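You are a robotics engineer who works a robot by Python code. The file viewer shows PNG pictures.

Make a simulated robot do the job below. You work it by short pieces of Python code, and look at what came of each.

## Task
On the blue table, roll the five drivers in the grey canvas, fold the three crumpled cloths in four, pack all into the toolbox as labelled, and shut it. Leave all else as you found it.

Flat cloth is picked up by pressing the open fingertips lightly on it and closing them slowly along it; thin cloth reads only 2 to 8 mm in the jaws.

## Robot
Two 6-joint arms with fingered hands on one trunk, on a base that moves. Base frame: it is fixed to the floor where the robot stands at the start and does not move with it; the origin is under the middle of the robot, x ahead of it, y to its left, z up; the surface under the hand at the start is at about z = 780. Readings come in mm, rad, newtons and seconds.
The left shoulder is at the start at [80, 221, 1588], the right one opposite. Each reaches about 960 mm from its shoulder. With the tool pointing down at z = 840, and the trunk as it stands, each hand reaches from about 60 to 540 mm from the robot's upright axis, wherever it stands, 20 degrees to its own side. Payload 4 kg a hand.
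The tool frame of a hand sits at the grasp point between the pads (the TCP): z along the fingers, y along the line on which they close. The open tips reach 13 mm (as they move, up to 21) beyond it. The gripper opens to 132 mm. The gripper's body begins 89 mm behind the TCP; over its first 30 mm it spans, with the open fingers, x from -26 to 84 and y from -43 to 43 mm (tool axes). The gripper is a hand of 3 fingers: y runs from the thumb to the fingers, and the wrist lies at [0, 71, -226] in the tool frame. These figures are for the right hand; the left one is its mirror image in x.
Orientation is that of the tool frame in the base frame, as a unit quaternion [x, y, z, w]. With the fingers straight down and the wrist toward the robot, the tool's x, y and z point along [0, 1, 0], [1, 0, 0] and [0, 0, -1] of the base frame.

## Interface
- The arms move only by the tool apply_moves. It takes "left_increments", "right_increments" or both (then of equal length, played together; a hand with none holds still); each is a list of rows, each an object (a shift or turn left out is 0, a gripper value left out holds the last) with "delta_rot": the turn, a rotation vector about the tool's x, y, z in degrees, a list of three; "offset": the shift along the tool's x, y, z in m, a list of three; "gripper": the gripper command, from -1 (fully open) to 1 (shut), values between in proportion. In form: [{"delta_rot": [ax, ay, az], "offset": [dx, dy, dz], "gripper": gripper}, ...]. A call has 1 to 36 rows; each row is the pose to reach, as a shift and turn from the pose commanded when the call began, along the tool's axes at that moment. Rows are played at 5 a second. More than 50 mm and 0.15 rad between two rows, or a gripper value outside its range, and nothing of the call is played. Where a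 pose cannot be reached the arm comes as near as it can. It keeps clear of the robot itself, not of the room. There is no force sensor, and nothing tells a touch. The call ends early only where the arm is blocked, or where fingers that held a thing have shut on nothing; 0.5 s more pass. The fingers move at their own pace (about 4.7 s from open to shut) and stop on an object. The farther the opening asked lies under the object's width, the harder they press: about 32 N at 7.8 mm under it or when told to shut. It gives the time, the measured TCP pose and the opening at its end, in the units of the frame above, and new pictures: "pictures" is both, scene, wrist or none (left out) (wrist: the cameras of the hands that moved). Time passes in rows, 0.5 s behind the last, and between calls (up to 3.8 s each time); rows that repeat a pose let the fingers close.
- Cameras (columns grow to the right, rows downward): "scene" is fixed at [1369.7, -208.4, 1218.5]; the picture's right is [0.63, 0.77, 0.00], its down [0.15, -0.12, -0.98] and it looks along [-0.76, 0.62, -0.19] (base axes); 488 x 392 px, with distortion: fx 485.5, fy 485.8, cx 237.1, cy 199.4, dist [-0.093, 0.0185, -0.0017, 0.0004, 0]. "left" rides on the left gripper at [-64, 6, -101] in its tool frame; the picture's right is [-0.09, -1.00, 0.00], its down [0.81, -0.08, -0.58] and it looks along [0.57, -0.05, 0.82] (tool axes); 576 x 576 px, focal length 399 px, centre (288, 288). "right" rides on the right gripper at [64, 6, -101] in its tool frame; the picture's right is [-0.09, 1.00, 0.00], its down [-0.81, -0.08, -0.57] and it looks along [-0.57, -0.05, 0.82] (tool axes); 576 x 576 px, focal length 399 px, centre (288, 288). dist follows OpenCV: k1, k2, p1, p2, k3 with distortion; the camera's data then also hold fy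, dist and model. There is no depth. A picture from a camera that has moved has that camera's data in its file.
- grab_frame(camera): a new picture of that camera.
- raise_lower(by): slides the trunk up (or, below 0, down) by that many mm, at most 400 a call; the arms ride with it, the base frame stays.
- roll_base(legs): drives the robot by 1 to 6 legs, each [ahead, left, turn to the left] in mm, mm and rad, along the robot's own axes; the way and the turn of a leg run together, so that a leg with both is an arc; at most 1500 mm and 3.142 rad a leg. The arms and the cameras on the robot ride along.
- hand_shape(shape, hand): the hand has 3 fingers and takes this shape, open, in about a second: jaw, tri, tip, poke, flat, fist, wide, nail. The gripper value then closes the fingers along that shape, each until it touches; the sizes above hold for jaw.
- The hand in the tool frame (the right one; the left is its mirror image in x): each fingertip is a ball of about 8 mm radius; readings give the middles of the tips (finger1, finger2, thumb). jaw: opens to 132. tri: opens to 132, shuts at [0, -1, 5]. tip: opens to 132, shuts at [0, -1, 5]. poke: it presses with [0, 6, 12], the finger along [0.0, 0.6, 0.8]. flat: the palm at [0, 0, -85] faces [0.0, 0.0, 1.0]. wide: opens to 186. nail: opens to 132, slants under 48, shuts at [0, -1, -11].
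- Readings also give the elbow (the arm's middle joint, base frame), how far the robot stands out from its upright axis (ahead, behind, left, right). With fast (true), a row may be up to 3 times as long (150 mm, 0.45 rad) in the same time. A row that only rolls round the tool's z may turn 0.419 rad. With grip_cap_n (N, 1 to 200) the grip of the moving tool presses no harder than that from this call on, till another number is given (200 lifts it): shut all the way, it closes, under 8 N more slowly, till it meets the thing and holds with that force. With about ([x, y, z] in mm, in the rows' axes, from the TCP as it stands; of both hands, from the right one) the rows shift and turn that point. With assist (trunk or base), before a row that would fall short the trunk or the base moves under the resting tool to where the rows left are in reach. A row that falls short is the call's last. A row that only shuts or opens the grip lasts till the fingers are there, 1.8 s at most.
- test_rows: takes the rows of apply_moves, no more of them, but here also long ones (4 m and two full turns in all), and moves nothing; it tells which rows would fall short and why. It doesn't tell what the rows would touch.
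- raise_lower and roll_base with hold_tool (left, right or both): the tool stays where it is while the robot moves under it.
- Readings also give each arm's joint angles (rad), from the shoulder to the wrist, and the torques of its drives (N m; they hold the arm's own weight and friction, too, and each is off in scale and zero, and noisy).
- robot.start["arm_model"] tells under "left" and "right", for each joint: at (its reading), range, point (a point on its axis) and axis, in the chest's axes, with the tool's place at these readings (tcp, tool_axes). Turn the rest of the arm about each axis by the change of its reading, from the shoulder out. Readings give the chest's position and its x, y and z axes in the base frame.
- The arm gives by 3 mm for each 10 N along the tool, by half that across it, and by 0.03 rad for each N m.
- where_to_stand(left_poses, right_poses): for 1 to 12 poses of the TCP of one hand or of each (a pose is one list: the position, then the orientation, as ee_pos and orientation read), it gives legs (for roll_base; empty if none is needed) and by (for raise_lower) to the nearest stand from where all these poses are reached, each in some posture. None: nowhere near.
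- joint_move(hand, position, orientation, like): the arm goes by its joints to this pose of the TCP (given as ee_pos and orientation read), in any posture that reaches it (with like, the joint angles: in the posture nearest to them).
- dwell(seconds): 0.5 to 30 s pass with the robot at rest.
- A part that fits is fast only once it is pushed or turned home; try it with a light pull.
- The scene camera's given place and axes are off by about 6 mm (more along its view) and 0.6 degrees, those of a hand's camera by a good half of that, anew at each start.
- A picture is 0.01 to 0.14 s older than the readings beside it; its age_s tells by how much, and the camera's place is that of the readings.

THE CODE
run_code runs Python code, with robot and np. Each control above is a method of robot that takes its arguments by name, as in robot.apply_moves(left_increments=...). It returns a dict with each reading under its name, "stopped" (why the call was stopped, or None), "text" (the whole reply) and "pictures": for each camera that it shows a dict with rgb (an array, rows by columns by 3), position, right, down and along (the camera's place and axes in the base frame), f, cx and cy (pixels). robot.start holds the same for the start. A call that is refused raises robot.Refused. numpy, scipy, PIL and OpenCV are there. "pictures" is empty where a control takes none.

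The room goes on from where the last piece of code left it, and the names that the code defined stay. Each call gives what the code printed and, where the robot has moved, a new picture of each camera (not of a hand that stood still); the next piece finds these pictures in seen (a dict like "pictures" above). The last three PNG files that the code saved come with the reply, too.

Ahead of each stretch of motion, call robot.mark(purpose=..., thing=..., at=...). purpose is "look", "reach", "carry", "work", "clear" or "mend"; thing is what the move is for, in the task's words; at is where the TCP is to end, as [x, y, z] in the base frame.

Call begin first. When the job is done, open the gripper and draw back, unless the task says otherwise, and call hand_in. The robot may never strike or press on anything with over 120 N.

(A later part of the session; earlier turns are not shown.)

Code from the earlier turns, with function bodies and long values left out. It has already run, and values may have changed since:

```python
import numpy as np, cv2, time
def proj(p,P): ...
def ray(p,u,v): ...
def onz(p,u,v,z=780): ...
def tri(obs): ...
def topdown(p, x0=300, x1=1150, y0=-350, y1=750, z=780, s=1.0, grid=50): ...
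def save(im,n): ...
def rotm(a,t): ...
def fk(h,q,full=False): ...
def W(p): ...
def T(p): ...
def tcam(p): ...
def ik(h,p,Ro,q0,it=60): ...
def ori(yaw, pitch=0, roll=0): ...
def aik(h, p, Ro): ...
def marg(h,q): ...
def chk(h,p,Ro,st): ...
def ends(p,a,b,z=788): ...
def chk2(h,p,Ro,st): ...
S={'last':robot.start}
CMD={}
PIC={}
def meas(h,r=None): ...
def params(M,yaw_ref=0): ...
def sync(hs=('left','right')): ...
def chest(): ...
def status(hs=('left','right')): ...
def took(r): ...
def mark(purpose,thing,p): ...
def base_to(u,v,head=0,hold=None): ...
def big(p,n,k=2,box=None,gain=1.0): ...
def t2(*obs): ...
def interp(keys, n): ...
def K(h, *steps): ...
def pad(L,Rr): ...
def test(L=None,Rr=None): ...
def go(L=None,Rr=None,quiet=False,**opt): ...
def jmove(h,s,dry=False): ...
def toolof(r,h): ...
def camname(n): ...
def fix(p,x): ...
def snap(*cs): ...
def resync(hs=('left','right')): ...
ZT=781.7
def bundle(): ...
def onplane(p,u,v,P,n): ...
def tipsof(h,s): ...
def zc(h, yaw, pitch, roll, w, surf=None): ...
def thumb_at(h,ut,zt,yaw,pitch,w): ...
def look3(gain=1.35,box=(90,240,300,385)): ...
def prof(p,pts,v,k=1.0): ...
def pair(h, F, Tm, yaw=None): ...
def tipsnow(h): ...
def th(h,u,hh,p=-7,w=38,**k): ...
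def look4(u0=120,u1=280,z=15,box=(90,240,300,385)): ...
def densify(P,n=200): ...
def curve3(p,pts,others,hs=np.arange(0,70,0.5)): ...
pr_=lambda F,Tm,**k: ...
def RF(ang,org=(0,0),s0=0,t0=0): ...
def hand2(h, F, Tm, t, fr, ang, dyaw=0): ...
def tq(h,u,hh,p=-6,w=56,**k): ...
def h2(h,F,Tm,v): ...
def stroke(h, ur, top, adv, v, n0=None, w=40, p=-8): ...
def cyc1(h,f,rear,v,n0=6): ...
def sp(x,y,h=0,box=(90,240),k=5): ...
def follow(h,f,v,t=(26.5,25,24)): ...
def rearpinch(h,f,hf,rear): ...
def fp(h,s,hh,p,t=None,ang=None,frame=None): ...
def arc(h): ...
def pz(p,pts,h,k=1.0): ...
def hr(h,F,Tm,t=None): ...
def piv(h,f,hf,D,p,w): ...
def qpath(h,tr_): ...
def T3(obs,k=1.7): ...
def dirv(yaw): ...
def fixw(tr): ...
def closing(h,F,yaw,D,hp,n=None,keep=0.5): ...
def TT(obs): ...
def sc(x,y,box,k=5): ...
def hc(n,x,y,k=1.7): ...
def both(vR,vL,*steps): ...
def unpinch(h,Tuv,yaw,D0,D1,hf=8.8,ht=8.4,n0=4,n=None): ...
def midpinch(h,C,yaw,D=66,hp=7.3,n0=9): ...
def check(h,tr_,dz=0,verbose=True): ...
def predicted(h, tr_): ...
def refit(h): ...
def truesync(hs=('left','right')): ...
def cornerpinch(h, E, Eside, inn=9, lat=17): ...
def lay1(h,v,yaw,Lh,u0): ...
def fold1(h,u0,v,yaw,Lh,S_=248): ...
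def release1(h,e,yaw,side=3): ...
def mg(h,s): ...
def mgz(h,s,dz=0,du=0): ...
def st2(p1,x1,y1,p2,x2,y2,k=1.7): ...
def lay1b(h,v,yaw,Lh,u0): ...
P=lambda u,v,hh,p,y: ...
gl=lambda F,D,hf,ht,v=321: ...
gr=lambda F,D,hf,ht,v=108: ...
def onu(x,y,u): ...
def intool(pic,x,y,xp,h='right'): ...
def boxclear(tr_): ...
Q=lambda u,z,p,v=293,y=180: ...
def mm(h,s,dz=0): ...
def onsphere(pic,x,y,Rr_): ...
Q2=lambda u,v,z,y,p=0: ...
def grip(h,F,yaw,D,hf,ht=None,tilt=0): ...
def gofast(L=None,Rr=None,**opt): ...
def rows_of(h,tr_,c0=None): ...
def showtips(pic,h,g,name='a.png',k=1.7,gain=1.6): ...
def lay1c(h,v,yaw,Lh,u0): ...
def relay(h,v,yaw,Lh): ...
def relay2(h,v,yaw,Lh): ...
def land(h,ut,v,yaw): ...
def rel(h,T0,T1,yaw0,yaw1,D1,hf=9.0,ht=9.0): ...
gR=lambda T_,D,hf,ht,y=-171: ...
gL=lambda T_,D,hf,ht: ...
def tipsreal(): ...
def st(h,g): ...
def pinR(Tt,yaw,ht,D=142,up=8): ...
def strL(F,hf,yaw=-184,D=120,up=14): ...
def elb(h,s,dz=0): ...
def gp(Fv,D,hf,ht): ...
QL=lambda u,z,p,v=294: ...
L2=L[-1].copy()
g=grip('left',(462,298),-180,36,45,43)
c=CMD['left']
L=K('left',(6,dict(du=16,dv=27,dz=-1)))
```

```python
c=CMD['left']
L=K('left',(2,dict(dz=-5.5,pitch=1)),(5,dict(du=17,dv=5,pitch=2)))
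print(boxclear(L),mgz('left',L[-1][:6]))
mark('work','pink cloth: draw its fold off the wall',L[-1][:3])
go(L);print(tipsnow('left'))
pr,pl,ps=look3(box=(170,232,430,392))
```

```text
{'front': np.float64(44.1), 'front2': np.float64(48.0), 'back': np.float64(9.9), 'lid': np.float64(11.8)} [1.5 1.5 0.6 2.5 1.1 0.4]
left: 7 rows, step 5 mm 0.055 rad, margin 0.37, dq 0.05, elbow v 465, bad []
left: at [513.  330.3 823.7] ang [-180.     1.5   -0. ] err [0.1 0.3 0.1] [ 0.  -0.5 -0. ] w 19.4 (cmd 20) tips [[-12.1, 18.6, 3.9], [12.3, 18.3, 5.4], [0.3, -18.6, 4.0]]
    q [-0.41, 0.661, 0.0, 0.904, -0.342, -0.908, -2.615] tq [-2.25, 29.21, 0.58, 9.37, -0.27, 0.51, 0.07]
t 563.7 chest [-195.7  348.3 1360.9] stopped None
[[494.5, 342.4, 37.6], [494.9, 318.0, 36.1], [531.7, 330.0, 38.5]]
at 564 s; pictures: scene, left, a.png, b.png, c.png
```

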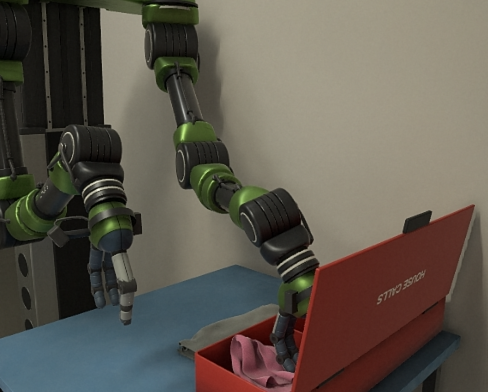

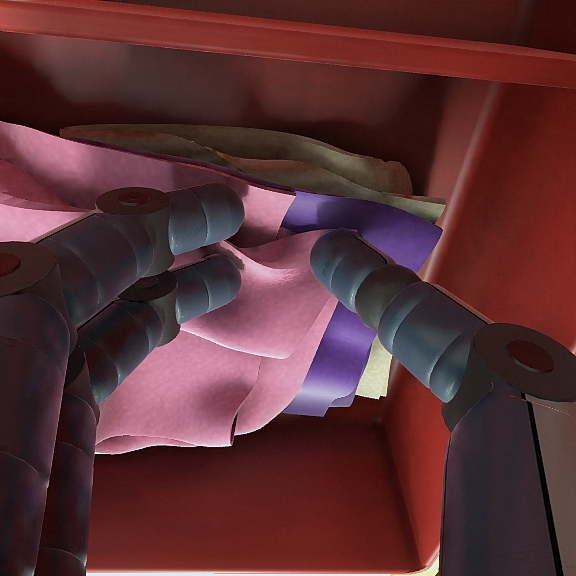

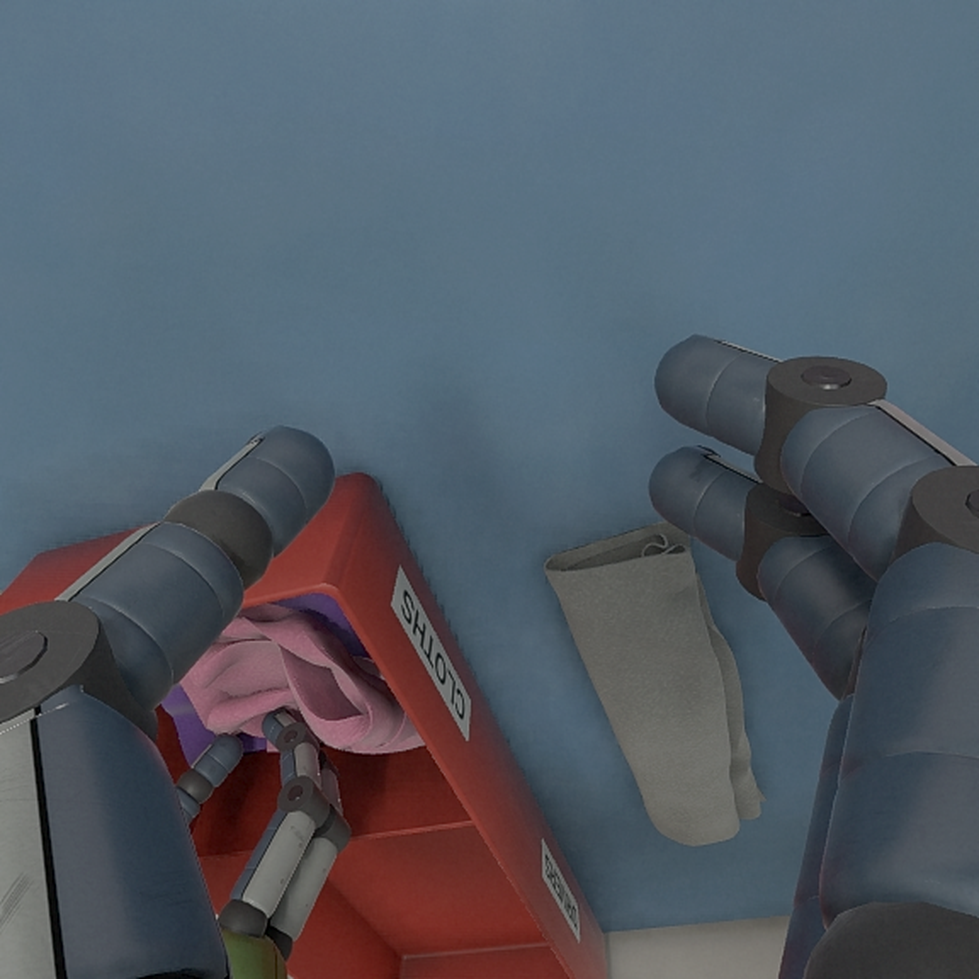

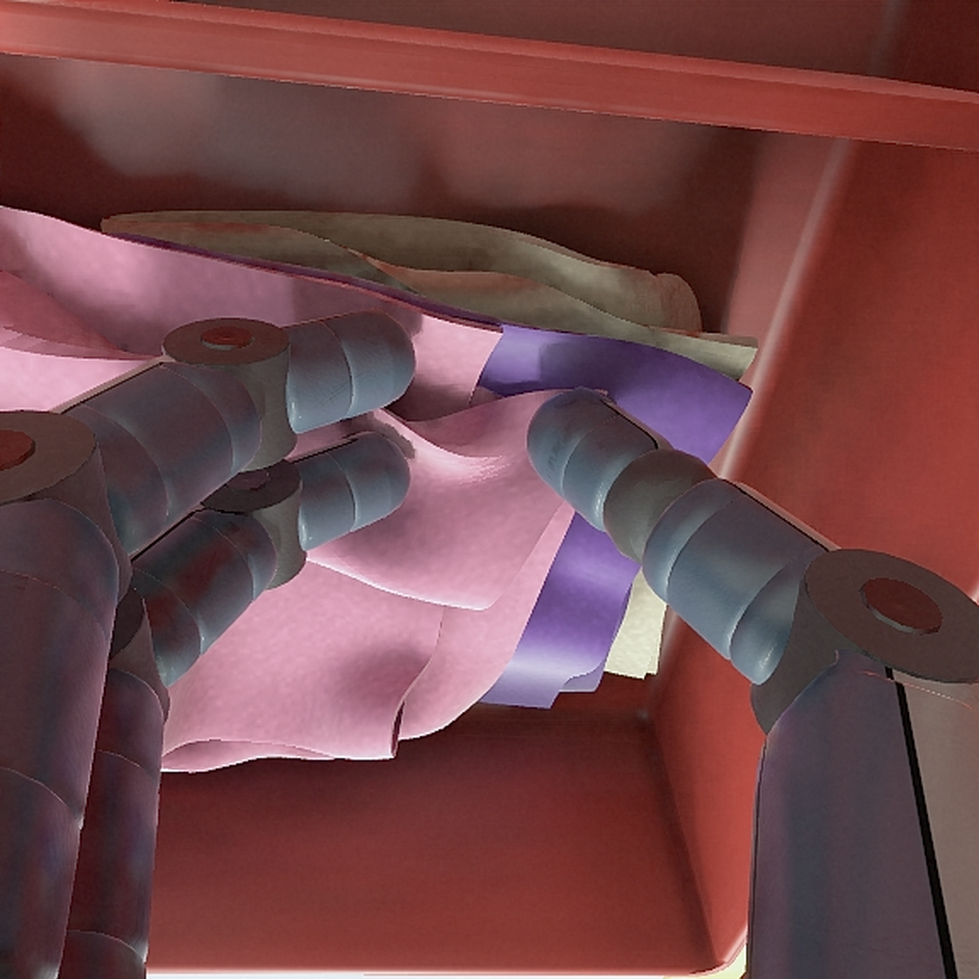

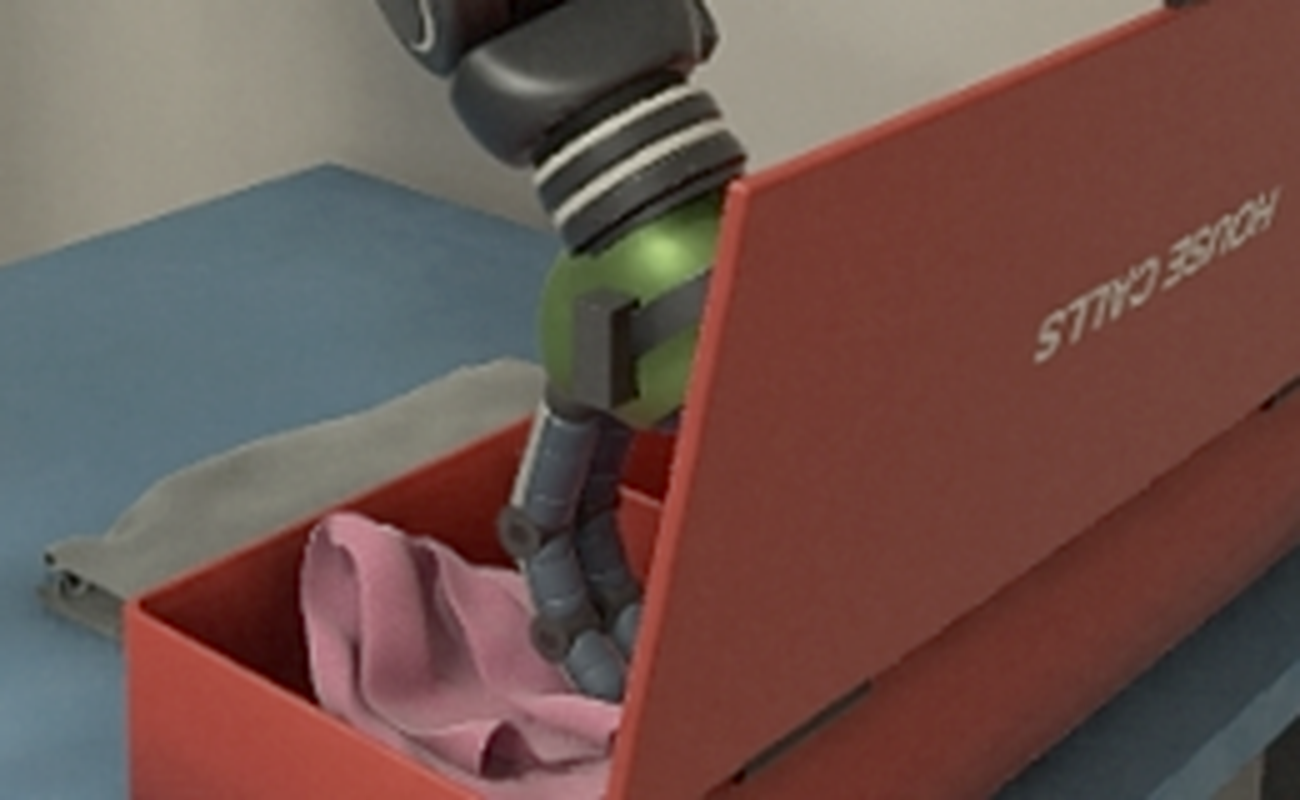

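```python
L=K('left',(3,dict(dz=26,du=-2)),(4,dict(p=[468,292,892],pitch=-6)))
print(boxclear(L),mgz('left',L[-1][:6]))
mark('reach','front fold of the pink cloth',L[-1][:3])
go(L);print(tipsnow('left'))
pr,pl,ps=look3(box=(170,232,430,392))
```

```text
{'front': np.float64(53.2), 'front2': np.float64(56.7), 'back': np.float64(13.7), 'lid': np.float64(13.3)} [1.4 1.5 0.8 2.6 0.8 0.3]
left: 7 rows, step 22 mm 0.047 rad, margin 0.35, dq 0.09, elbow v 466, bad []
left: at [468.4 292.  892.1] ang [-180.    -5.8    0.2] err [ 0.4 -0.   0.1] [0.  0.2 0.2] w 19.4 (cmd 20) tips [[-12.1, 18.6, 3.9], [12.3, 18.3, 5.4], [0.3, -18.6, 4.0]]
    q [-0.478, 0.67, 0.0, 1.11, -0.278, -1.25, -2.651] tq [-2.78, 29.54, 0.24, 9.31, -0.12, 0.22, 0.07]
t 565.5 chest [-195.9  348.1 1360.9] stopped None
[[449.5, 304.1, 108.4], [449.6, 279.7, 106.9], [486.5, 291.7, 104.5]]
at 565 s; pictures: scene, left, a.png, b.png, c.png
```

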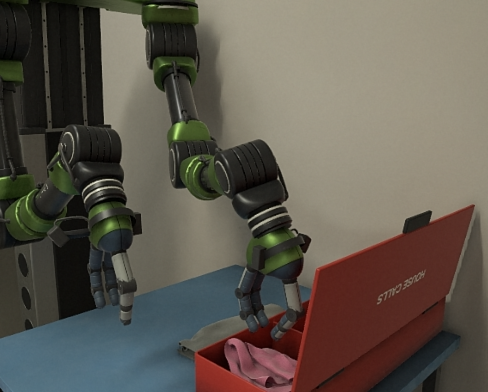

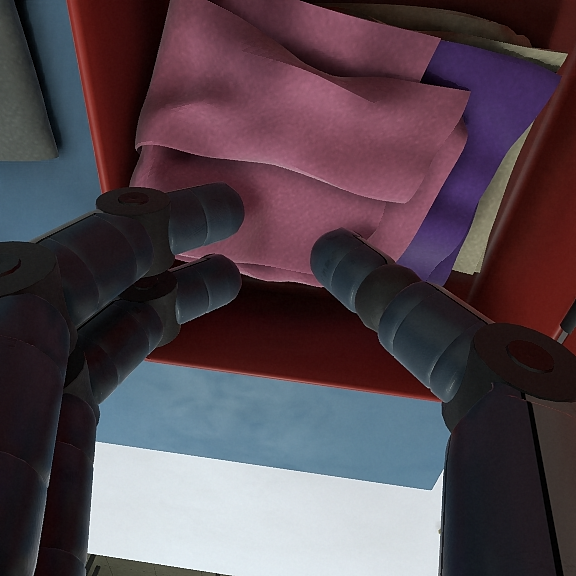

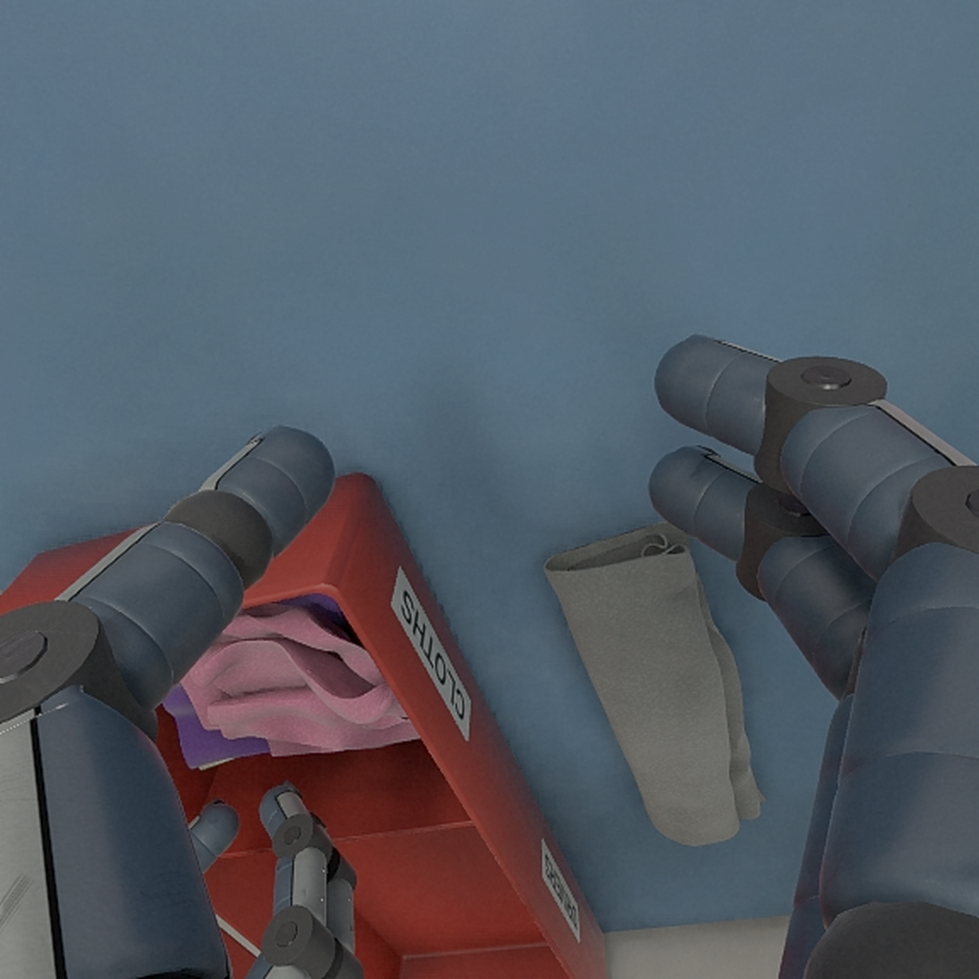

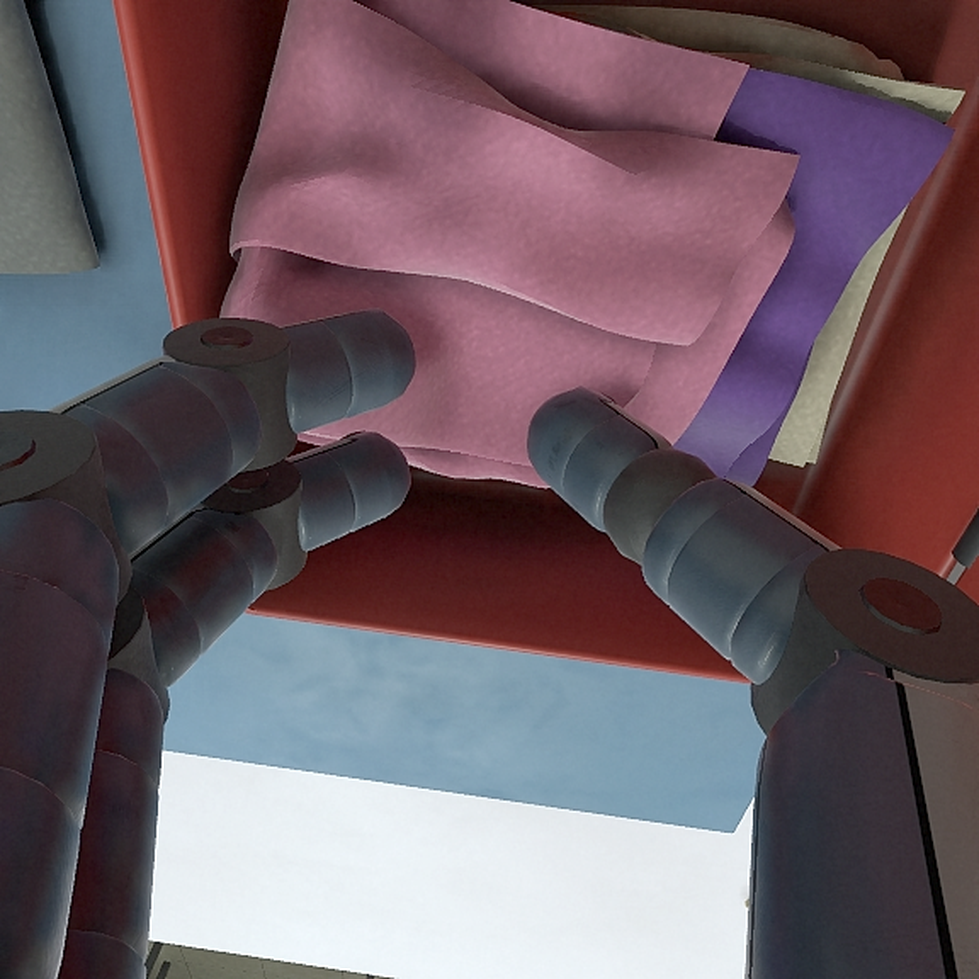

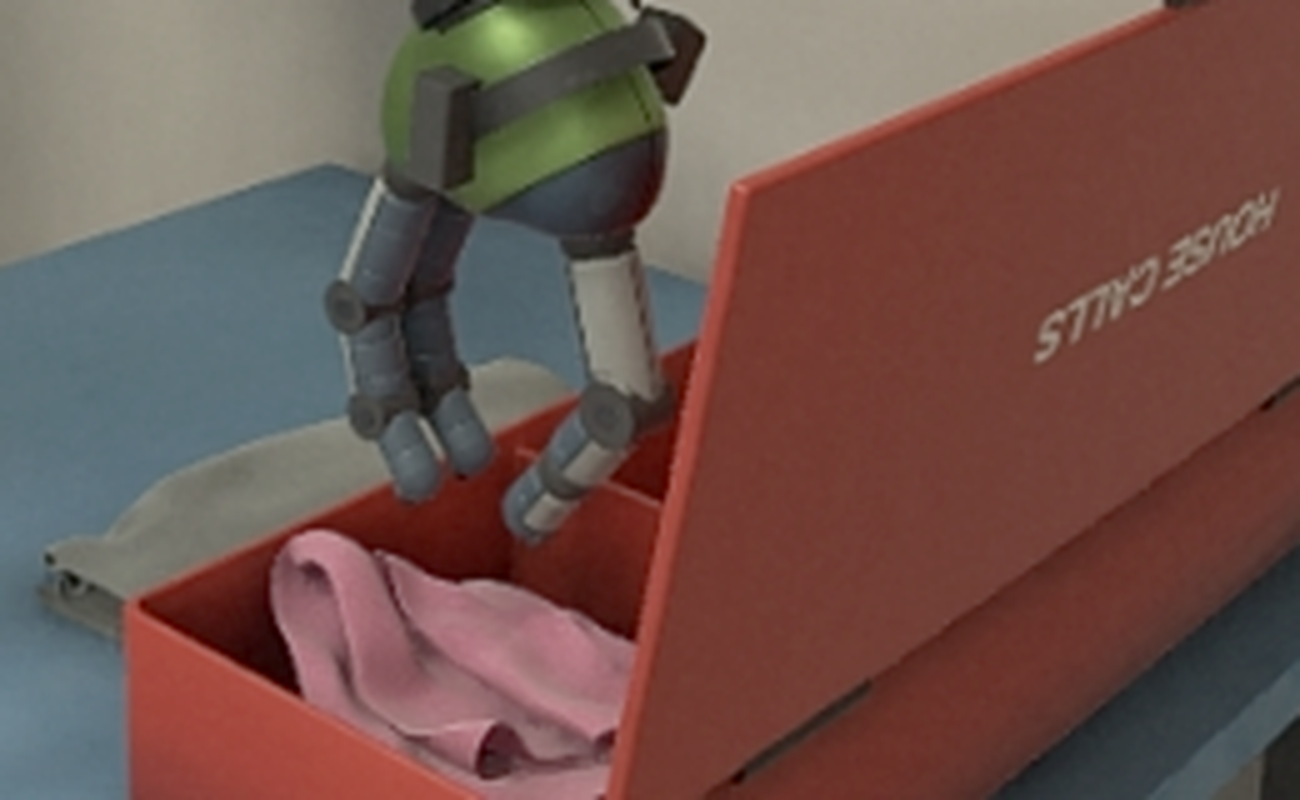

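```python
box=(170,232,430,392)
print('pleat at fold',TT([hc('left',238,247),sc(378,552,box)]))
print('loop',TT([hc('right',372,686),sc(300,553,box)]))
print('corner top outer',pz(pl,[(798,155),(750,65),(795,230)],42,1.7))
for h in(60,70,76): print(h,sp(310,531,h,box),sp(272,575,h,box))
big(pr,'a.png',5,(80,320,290,470),gain=1.4)
im=topdown(pr,180,440,200,600,ZT+10,2.5,50);save(np.clip(im*1.3,0,255).astype(np.uint8),'b.png')
```

```text
pleat at fold ([409.5, 304.8, 57.1], [5.1, 1.2])
loop ([413.4, 266.5, 69.2], [2.8, 1.2])
corner top outer [[527.0, 333.0], [512.0, 348.0], [532.0, 319.0]]
60 [390.0, 295.0, 60.0] [403.0, 265.0, 60.0]
70 [404.0, 281.0, 70.0] [417.0, 252.0, 70.0]
76 [413.0, 273.0, 76.0] [425.0, 245.0, 76.0]
at 565 s; pictures: a.png, b.png
```

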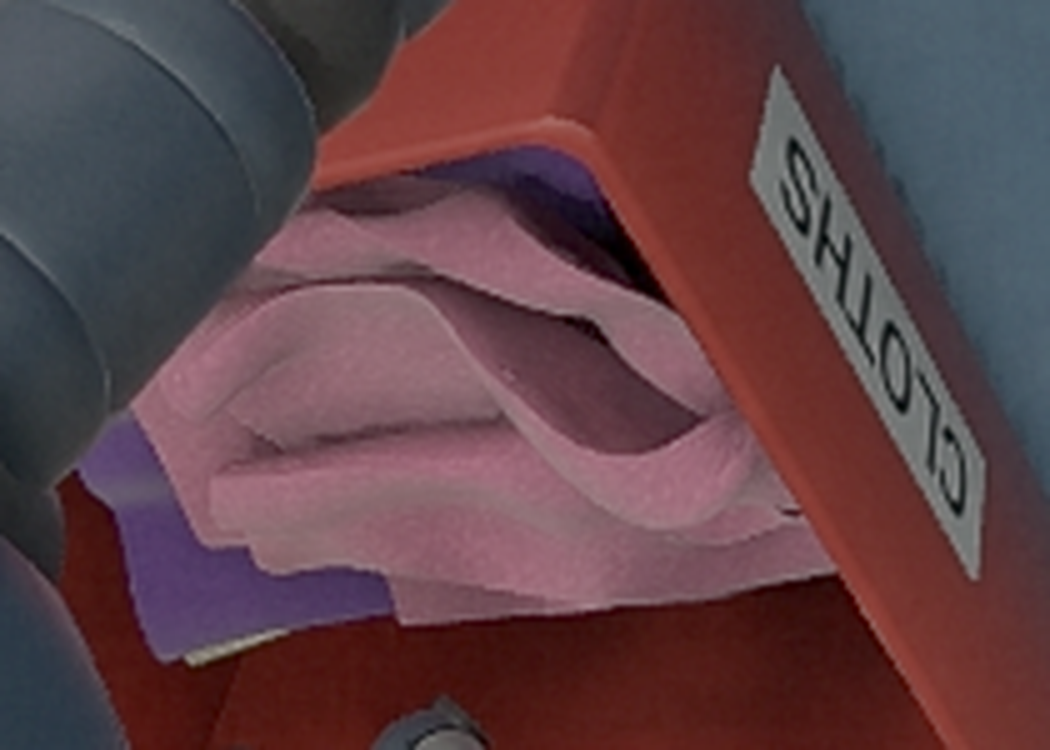

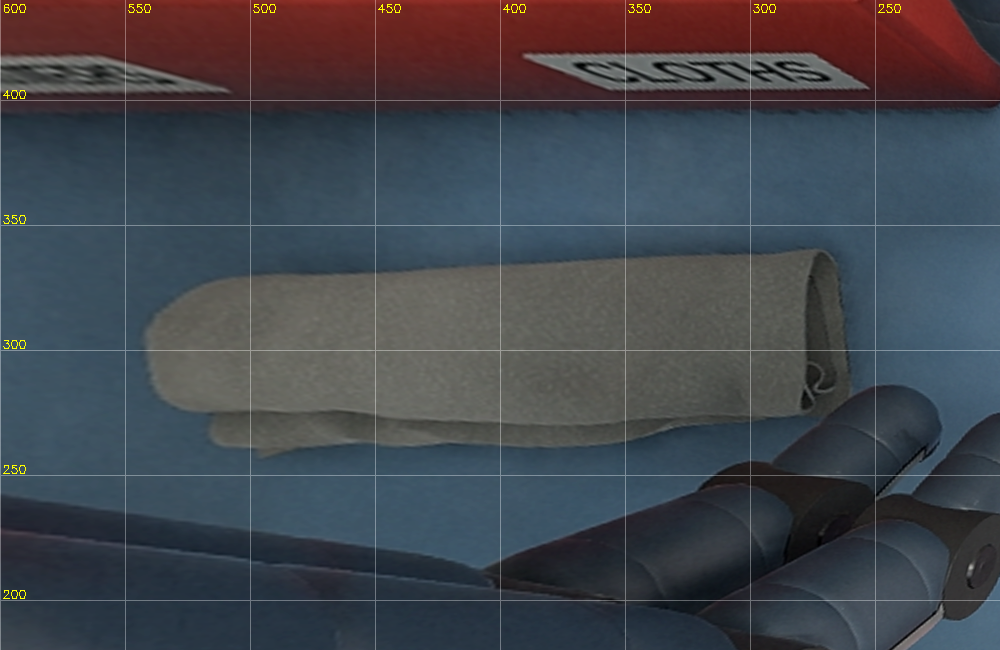

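```python
for pit in(-10,-14,-18,-22):
  for uf in(420,424,428):
    M=ori(-180,pit,0);tcp=np.array([uf,280,ZT+47])-M@[0,18.4,4.6]
    s=np.r_[tcp,-180,pit,0,20]
    print(pit,uf,tcp.round(),{k:float(x) for k,x in boxclear([s]).items()},mgz('left',s[:6]),(tcp+M@[0,-18.6,4]-[0,0,ZT]).round())
```

```text
-10 420 [439. 280. 830.] {'front': 1.4, 'front2': 5.0, 'back': 73.9, 'lid': 76.8} [1.4 1.5 0.7 2.6 0.8 0.4] [457. 280.  41.]
-10 424 [443. 280. 830.] {'front': 5.0, 'front2': 8.7, 'back': 69.9, 'lid': 72.8} [1.4 1.5 0.6 2.6 0.9 0.4] [461. 280.  41.]
-10 428 [447. 280. 830.] {'front': 8.7, 'front2': 12.5, 'back': 65.9, 'lid': 68.8} [1.4 1.5 0.6 2.6 0.9 0.4] [465. 280.  41.]
-14 420 [439. 280. 829.] {'front': 3.9, 'front2': 7.5, 'back': 71.5, 'lid': 74.5} [1.4 1.4 0.5 2.6 0.8 0.4] [456. 280.  39.]
-14 424 [443. 280. 829.] {'front': 7.5, 'front2': 11.2, 'back': 67.5, 'lid': 70.5} [1.4 1.4 0.5 2.6 0.9 0.4] [460. 280.  39.]
-14 428 [447. 280. 829.] {'front': 11.2, 'front2': 15.1, 'back': 63.5, 'lid': 66.5} [1.4 1.4 0.5 2.6 0.9 0.4] [464. 280.  39.]
-18 420 [439. 280. 827.] {'front': 6.1, 'front2': 10.0, 'back': 69.6, 'lid': 72.9} [1.4 1.4 0.4 2.7 0.8 0.4] [455. 280.  36.]
-18 424 [443. 280. 827.] {'front': 10.0, 'front2': 13.8, 'back': 65.6, 'lid': 68.9} [1.4 1.4 0.4 2.7 0.9 0.4] [459. 280.  36.]
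-18 428 [447. 280. 827.] {'front': 13.8, 'front2': 17.6, 'back': 61.6, 'lid': 64.9} [1.4 1.3 0.3 2.7 0.9 0.4] [463. 280.  36.]
-22 420 [439. 280. 826.] {'front': 7.5, 'front2': 11.5, 'back': 67.2, 'lid': 65.4} [1.4 1.3 0.2 2.7 0.9 0.4] [455. 280.  34.]
-22 424 [443. 280. 826.] {'front': 11.5, 'front2': 15.5, 'back': 63.3, 'lid': 61.5} [1.4 1.2 0.1 2.7 0.9 0.4] [459. 280.  34.]
-22 428 [447. 280. 826.] {'front': 15.5, 'front2': 19.5, 'back': 59.4, 'lid': 57.6} None [463. 280.  34.]
at 565 s; pictures: none, as the robot has not moved
```

```python
M=ori(-180,-12,0);tcp=np.array([422.5,279,ZT+46])-M@[0,18.4,4.6]
L=K('left',(3,dict(p=[tcp[0]+1,tcp[1],ZT+88],pitch=-12)),(5,dict(p=tcp)))
print(boxclear(L))
mark('work','pink cloth: pat the fold below the rim',tcp)
go(L);print(tipsnow('left'))
a1,a2,a3=snap('right','left','scene');big(a3,'d.png',5,box,gain=1.35)
L=K('left',(3,dict(dz=48,du=4)),(4,dict(p=[405,345,915],pitch=-2,w=50)))
print(boxclear(L))
mark('clear','pink cloth',L[-1][:3])
go(L)
pr,pl,ps=look3(box=box)
```

```text
{'front': np.float64(4.5), 'front2': np.float64(8.3), 'back': np.float64(70.1), 'lid': np.float64(67.0)}
left: 8 rows, step 15 mm 0.047 rad, margin 0.36, dq 0.03, elbow v 445, bad []
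left: at [443.4 278.6 829.7] ang [-179.9  -12.1   -0.2] err [ 1.9 -0.4  1.3] [ 0.1 -0.1 -0.2] w 18.7 (cmd 20) tips [[-12.0, 16.9, 4.6], [12.1, 17.0, 4.7], [0.3, -18.6, 4.0]]
    q [-0.496, 0.691, 0.0, 0.906, -0.243, -1.166, -2.599] tq [-3.17, 26.18, 0.18, 7.31, 0.21, -0.36, 0.13]
t 567.5 chest [-195.5  348.2 1361. ] stopped None
[[425.8, 290.6, 47.0], [425.8, 266.5, 47.0], [460.7, 278.3, 40.2]]
{'front': np.float64(8.1), 'front2': np.float64(12.1), 'back': np.float64(70.2), 'lid': np.float64(72.8)}
left: 7 rows, step 28 mm 0.059 rad, margin 0.27, dq 0.20, elbow v 487, bad []
left: at [405.2 345.3 915.4] ang [-180.    -2.2    0. ] err [0.2 0.3 0.4] [ 0.  -0.2  0. ] w 48.8 (cmd 50) tips [[-11.7, 33.2, 4.5], [12.1, 32.9, 6.3], [-0.3, -34.3, 3.9]]
    q [-0.454, 0.415, 0.0, 1.597, -0.276, -1.407, -2.728] tq [-2.82, 23.87, 0.36, 9.02, -0.18, 0.26, -0.02]
t 569.4 chest [-196.1  348.3 1360.9] stopped None
at 569 s; pictures: scene, left, a.png, b.png, c.png
```

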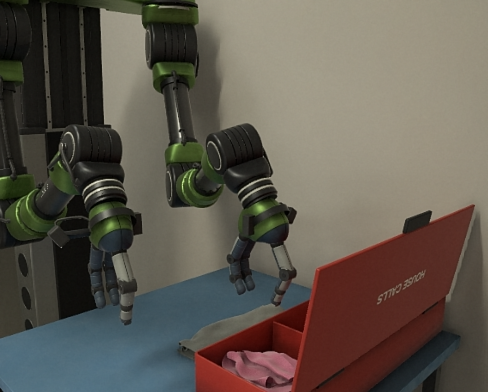

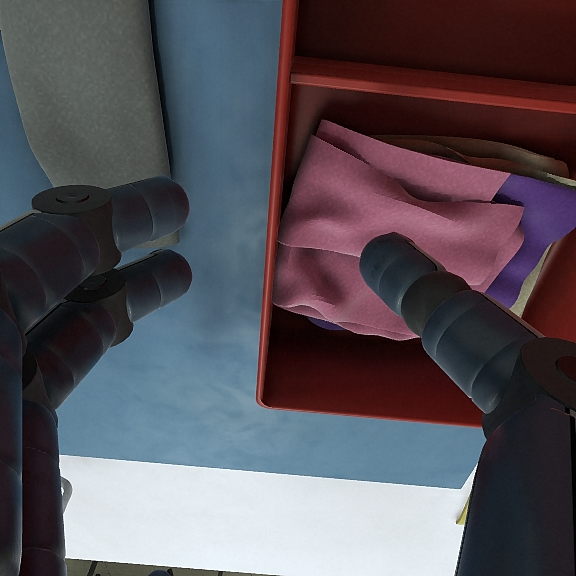

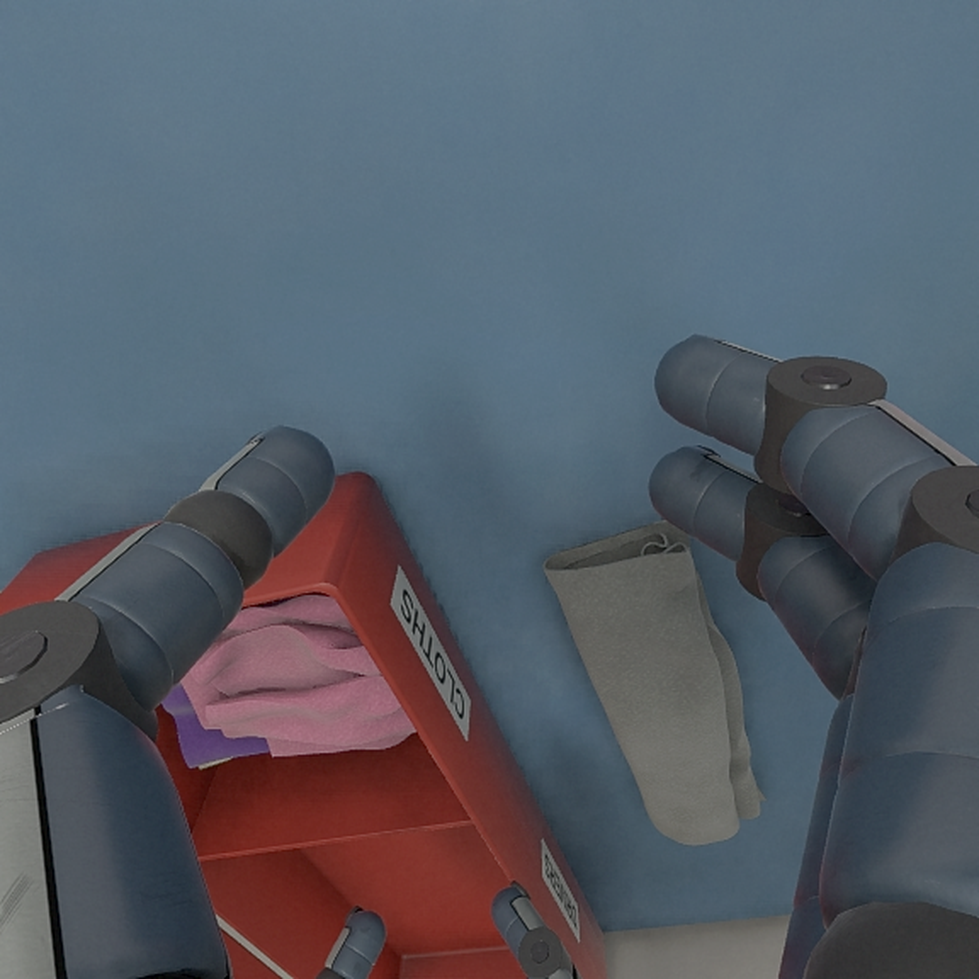

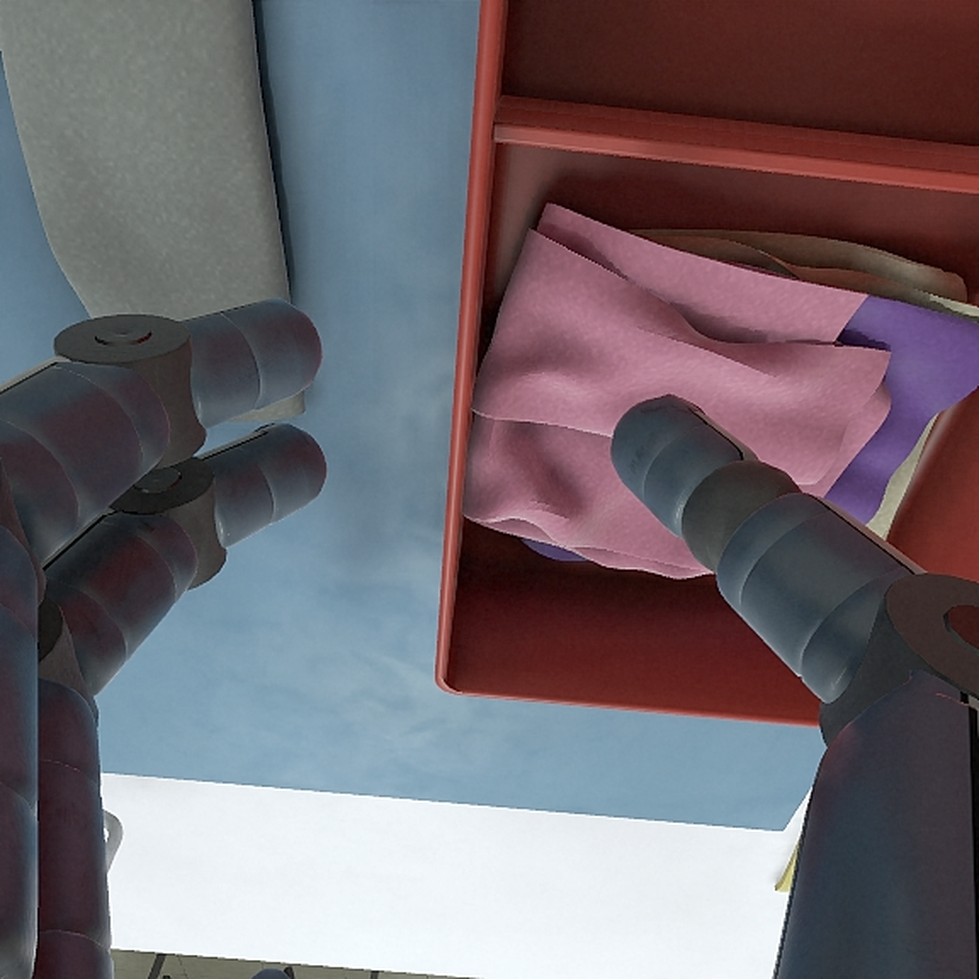

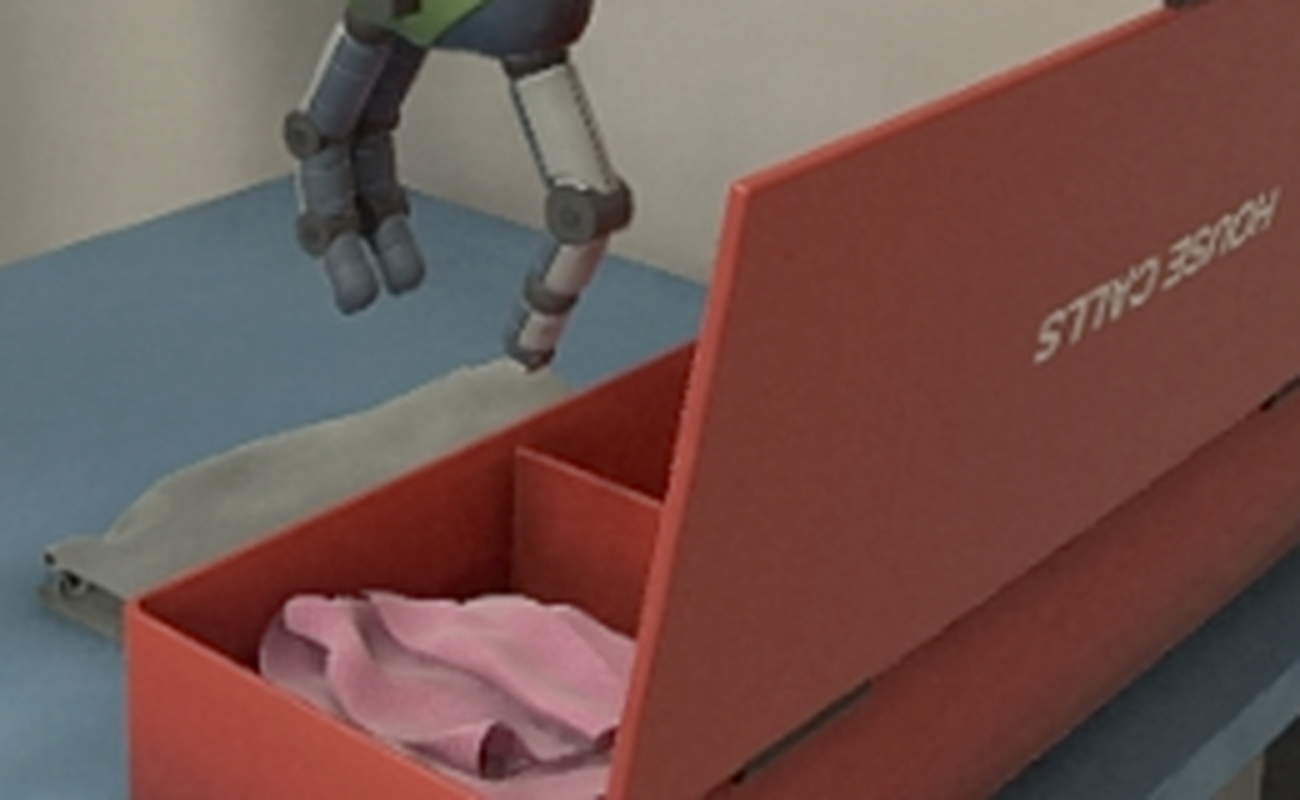

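```python
print(S['last']['text'][:1500])
for pit in(0,6,12):
  print('pitch',pit)
  for yl in(-174,-170,-166):
    print(' L',yl,mgz('left',[303,455,795,yl,pit,0]),mgz('left',[400,520,945,yl,pit,0]),mgz('left',[303,455,945,yl,pit,0]),mgz('left',[486,592,945,yl,pit,0]),mgz('left',[486,592,798,yl,pit,0]),elb('left',[486,592,798,yl,pit,0]))
  for yr in(180,):
    print(' R',yr,mgz('right',[305,335,795,yr,pit,0]),mgz('right',[305,335,945,yr,pit,0]),mgz('right',[488,472,945,yr,pit,0]),mgz('right',[488,472,798,yr,pit,0]),mgz('right',[488,472,798,yr,pit,0],-30))
```

```text
t: 569.4
left_ee_pos: [804.3, 294.9, 915.4]
left_orientation: [0.745, -0.667, -0.013, 0.014]
left_gripper_width: 48.8
left_shape: jaw
left_fingertips: [[-11.7, 33.2, 4.5], [12.1, 32.9, 6.3], [-0.3, -34.3, 3.9]]
left_joint angles: [-0.454, 0.415, 0.0, 1.597, -0.276, -1.407, -2.728]
left_joint torques: [-2.82, 23.87, 0.36, 9.02, -0.18, 0.26, -0.02]
left_elbow: [433.0, 398.0, 1033.0]
right_ee_pos: [738.6, 70.0, 925.5]
right_orientation: [-0.671, 0.741, -0.013, 0.016]
right_gripper_width: 59.7
right_shape: jaw
right_fingertips: [[12.0, 38.2, 5.1], [-12.1, 37.9, 5.9], [0.1, -38.6, 4.6]]
right_joint angles: [-0.045, 0.033, 0.0, 2.138, -0.169, -1.449, -2.925]
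right_joint torques: [0.41, 8.15, -0.37, 6.69, 0.07, 0.15, -0.05]
right_elbow: [356.0, 30.0, 988.0]
left joints allow a turn about the tool's z of: [0.175, -1.222]
trunk travel left (down, up): [-613.0, 227.0]
robot x, y, heading: [201.5, 233.6, 0.113]
stands out: [680.0, 290.0, 320.0, 310.0]
chest position: [206.3, 231.9, 1360.9]
chest axes: [[0.9938, 0.1108, -0.0025], [-0.1108, 0.9938, 0.0006], [0.0025, -0.0003, 1.0]]
pitch 0
 L -174 [1.5 1.1 0.8 2.6 0.9 0.3] [1.7 1.5 0.7 2.7 0.5 0.1] [1.5 1.3 0.5 2.6 0.4 0.2] [ 1.8  1.7  1.   2.8  0.7 -0.1] [ 1.8  1.6  0.9  2.8  1.1 -0.1] ([72.0, 574.0, 1039.0], -0.05)
 L -170 [1.5 1.1 0.8 2.5 0.8 0.4] [1.7 1.5 0.7 2.7 0.5 0.1] [1.5 1.3 0.5 2.5 0.4 0.3] [1.9 1.7 1.  2.8 0.7 0. ] [1.9 1.6 0.9 2.7 1.1 0.1] ([73.0, 572.0, 1039.0], 0.05)
 L -166 [1.5 1.1 0.8 2.5 0.8 0.5] [1.7 1.5 0.7 2.6 0.5 0.2] [1.5 1.3 0.5 2.5 0.4 0.3] [1.9 1.6 1.1 2.7 0.7 0.1] [1.9 1.6 0.9 2.7 1.1 0.1] ([74.0, 571.0, 1040.0], 0.15)
 R 180 [1.3 1.2 0.9 2.5 0.8 0.4] [1.3 1.4 0.6 2.5 0.4 0.3] [1.3 1.4 0.7 2.5 0.8 0.5] None [1.3 1.3 0.2 2.4 1.1 0.6]
pitch 6
 L -174 [1.5 1.1 0.7 2.5 1.  0.4] [1.7 1.4 0.7 2.7 0.6 0.1] [1.5 1.2 0.4 2.5 0.5 0.2] [ 1.8  1.6  1.   2.8  0.8 -0.1] [ 1.8  1.5  1.   2.8  1.2 -0. ] ([49.0, 574.0, 1026.0], -0.04)
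 L -170 [1.5 1.1 0.7 2.5 0.9 0.5] [1.7 1.4 0.7 2.6 0.6 0.1] [1.5 1.2 0.4 2.5 0.5 0.3] [1.9 1.6 1.  2.8 0.8 0. ] [1.9 1.5 1.  2.7 1.1 0.1] ([49.0, 572.0, 1026.0], 0.06)
 L -166 [1.5 1.1 0.7 2.4 0.9 0.6] [1.7 1.4 0.7 2.6 0.6 0.2] [1.5 1.2 0.4 2.5 0.5 0.4] [1.9 1.6 1.  2.7 0.8 0.1] [1.9 1.5 1.  2.7 1.1 0.2] ([50.0, 570.0, 1026.0], 0.17)
 R 180 [1.3 1.2 0.8 2.4 0.9 0.5] [1.3 1.3 0.5 2.5 0.5 0.3] [1.3 1.4 0.8 2.4 0.8 0.5] [1.3 1.4 0.2 2.2 1.3 0.8] [1.3 1.4 0.4 2.3 1.1 0.7]
pitch 12
 L -174 [1.5 1.  0.7 2.4 1.1 0.5] [1.7 1.3 0.6 2.7 0.8 0.1] [1.5 1.1 0.4 2.5 0.7 0.3] [ 1.8  1.5  0.9  2.8  0.9 -0.1] [ 1.8  1.5  1.   2.8  1.3 -0. ] ([27.0, 573.0, 1015.0], -0.03)
 L -170 [1.5 1.  0.7 2.4 1.1 0.6] [1.7 1.3 0.6 2.6 0.7 0.2] [1.5 1.1 0.4 2.5 0.6 0.3] [1.9 1.5 0.9 2.8 0.8 0. ] [1.9 1.5 1.  2.7 1.3 0.1] ([27.0, 572.0, 1016.0], 0.08)
 L -166 [1.5 1.  0.7 2.3 1.  0.7] [1.7 1.3 0.6 2.6 0.7 0.2] [1.5 1.1 0.4 2.4 0.6 0.4] [1.9 1.5 0.9 2.7 0.8 0.1] [1.9 1.5 1.  2.6 1.2 0.2] ([28.0, 570.0, 1016.0], 0.19)
 R 180 [1.3 1.1 0.8 2.3 1.  0.6] [1.3 1.2 0.5 2.4 0.6 0.3] [1.3 1.5 0.9 2.3 0.9 0.5] [1.3 1.5 0.4 2.1 1.3 0.9] [1.3 1.5 0.5 2.2 1.2 0.8]
at 569 s; pictures: none, as the robot has not moved
```

```python
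L=K('left',(9,dict(p=[303,461,886],yaw=-168,pitch=0,roll=0,w=94)))
Rr=K('right',(9,dict(p=[305,334,886],yaw=184,pitch=0,roll=1.5,w=94)))
test(L,Rr)
for dz in(-35,-50):
  for pit in(0,3):
    print(dz,pit,'L',mgz('left',[303,461,795,-168,0,0],dz),mgz('left',[303,461,945,-168,pit,0],dz),mgz('left',[486,595,945,-168,pit,0],dz),mgz('left',[486,595,798,-168,pit,0],dz),elb('left',[486,595,945,-168,pit,0],dz))
    print('   R',mgz('right',[305,334,945,184,pit,1.5],dz),mgz('right',[488,468,945,184,pit,1.5],dz),mgz('right',[488,468,798,184,pit,1.5],dz))
```

```text
left: 9 rows, step 23 mm 0.031 rad, margin 0.28, dq 0.06, elbow v 551, bad []
right: 9 rows, step 30 mm 0.041 rad, margin 0.10, dq 0.07, elbow v 167, bad []
every row is in reach
left fingertips at the last pose, as now bent (base frame): [[655.0, 400.0, 881.0], [663.0, 377.0, 880.0], [722.0, 409.0, 882.0]]
right fingertips at the last pose, as now bent (base frame): [[671.0, 254.0, 880.0], [666.0, 278.0, 880.0], [744.0, 280.0, 882.0]]
-35 0 L [1.5 1.2 0.7 2.5 0.7 0.4] [1.5 1.3 0.4 2.5 0.3 0.2] [1.9 1.6 1.  2.7 0.6 0. ] [1.9 1.6 1.  2.7 1.  0.1] ([105.0, 573.0, 1026.0], 0.02)
   R [1.4 1.4 0.5 2.6 0.4 0.2] [1.3 1.4 0.8 2.6 0.7 0.3] [1.3 1.4 0.4 2.5 1.1 0.5]
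-35 3 L [1.5 1.2 0.7 2.5 0.7 0.4] [1.5 1.3 0.4 2.5 0.4 0.3] [1.9 1.6 0.9 2.7 0.6 0. ] [1.9 1.6 1.  2.7 1.  0.1] ([95.0, 573.0, 1018.0], 0.03)
   R [1.4 1.4 0.5 2.6 0.4 0.2] [1.3 1.4 0.8 2.5 0.8 0.3] [1.3 1.4 0.5 2.4 1.1 0.5]
-50 0 L [1.5 1.2 0.7 2.5 0.7 0.4] [1.5 1.4 0.4 2.5 0.3 0.2] [1.9 1.6 1.  2.7 0.5 0. ] [1.9 1.6 1.  2.7 0.9 0.1] ([110.0, 573.0, 1015.0], 0.02)
   R [1.4 1.4 0.5 2.6 0.3 0.2] [1.3 1.4 0.8 2.6 0.7 0.3] [1.3 1.4 0.5 2.5 1.1 0.5]
-50 3 L [1.5 1.2 0.7 2.5 0.7 0.4] [1.5 1.3 0.4 2.5 0.3 0.2] [1.9 1.6 0.9 2.7 0.6 0. ] [1.9 1.6 1.1 2.7 1.  0.1] ([100.0, 573.0, 1007.0], 0.02)
   R [1.4 1.4 0.5 2.6 0.4 0.2] [1.3 1.4 0.9 2.5 0.7 0.3] [1.3 1.4 0.5 2.5 1.1 0.5]
at 569 s; pictures: scene
```

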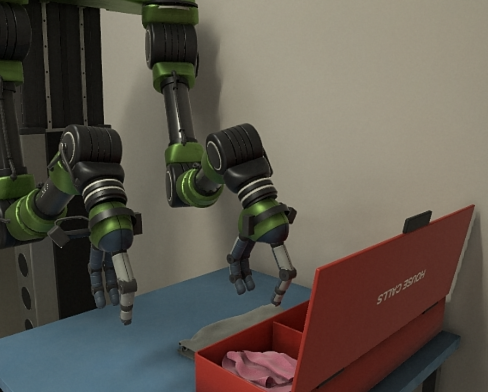

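```python
L=K('left',(9,dict(p=[303,462,886],yaw=-166.5,pitch=0,roll=0,w=94)))
Rr=K('right',(9,dict(p=[305,334,886],yaw=184,pitch=0,roll=1.5,w=94)))
mark('reach','canvas roll with the drivers',[304,462,795])
go(L,Rr)
box2=(150,270,330,392)
pr,pl,ps=look3(box=box2)
print(tipsnow('left'),tipsnow('right'))
```

```text
left: 9 rows, step 23 mm 0.034 rad, margin 0.28, dq 0.06, elbow v 550, bad []
right: 9 rows, step 30 mm 0.041 rad, margin 0.10, dq 0.07, elbow v 167, bad []
left: at [303.2 462.9 886.1] ang [-166.3    0.1    0.1] err [0.2 0.9 0.1] [0.2 0.1 0.1] w 95.4 (cmd 94) tips [[-12.3, 54.9, 5.0], [12.6, 54.5, 6.4], [0.3, -55.8, 5.3]]
    q [-0.34, 0.038, 0.0, 2.014, -0.365, -1.445, -2.63] tq [-2.99, 15.04, 0.06, 8.95, -0.31, 0.29, -0.09]
right: at [304.7 333.6 886.1] ang [184.    0.2   1.5] err [-0.3 -0.4  0.1] [ 0.   0.2 -0. ] w 94.4 (cmd 94) tips [[13.0, 55.0, 4.6], [-11.5, 55.0, 5.7], [-0.5, -55.7, 3.5]]
    q [-0.504, 0.108, 0.0, 1.929, -0.262, -1.379, -2.735] tq [0.68, 9.08, -0.42, 7.08, 0.03, 0.36, -0.09]
t 571.9 chest [-196.8  349.3 1360.9] stopped None
[[247.0, 461.9, 99.3], [253.3, 437.8, 97.9], [357.5, 475.8, 99.2]] [[250.8, 316.9, 99.2], [249.1, 341.4, 98.7], [360.3, 338.0, 101.2]]
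at 572 s; pictures: scene, right, left, a.png, b.png, c.png
```

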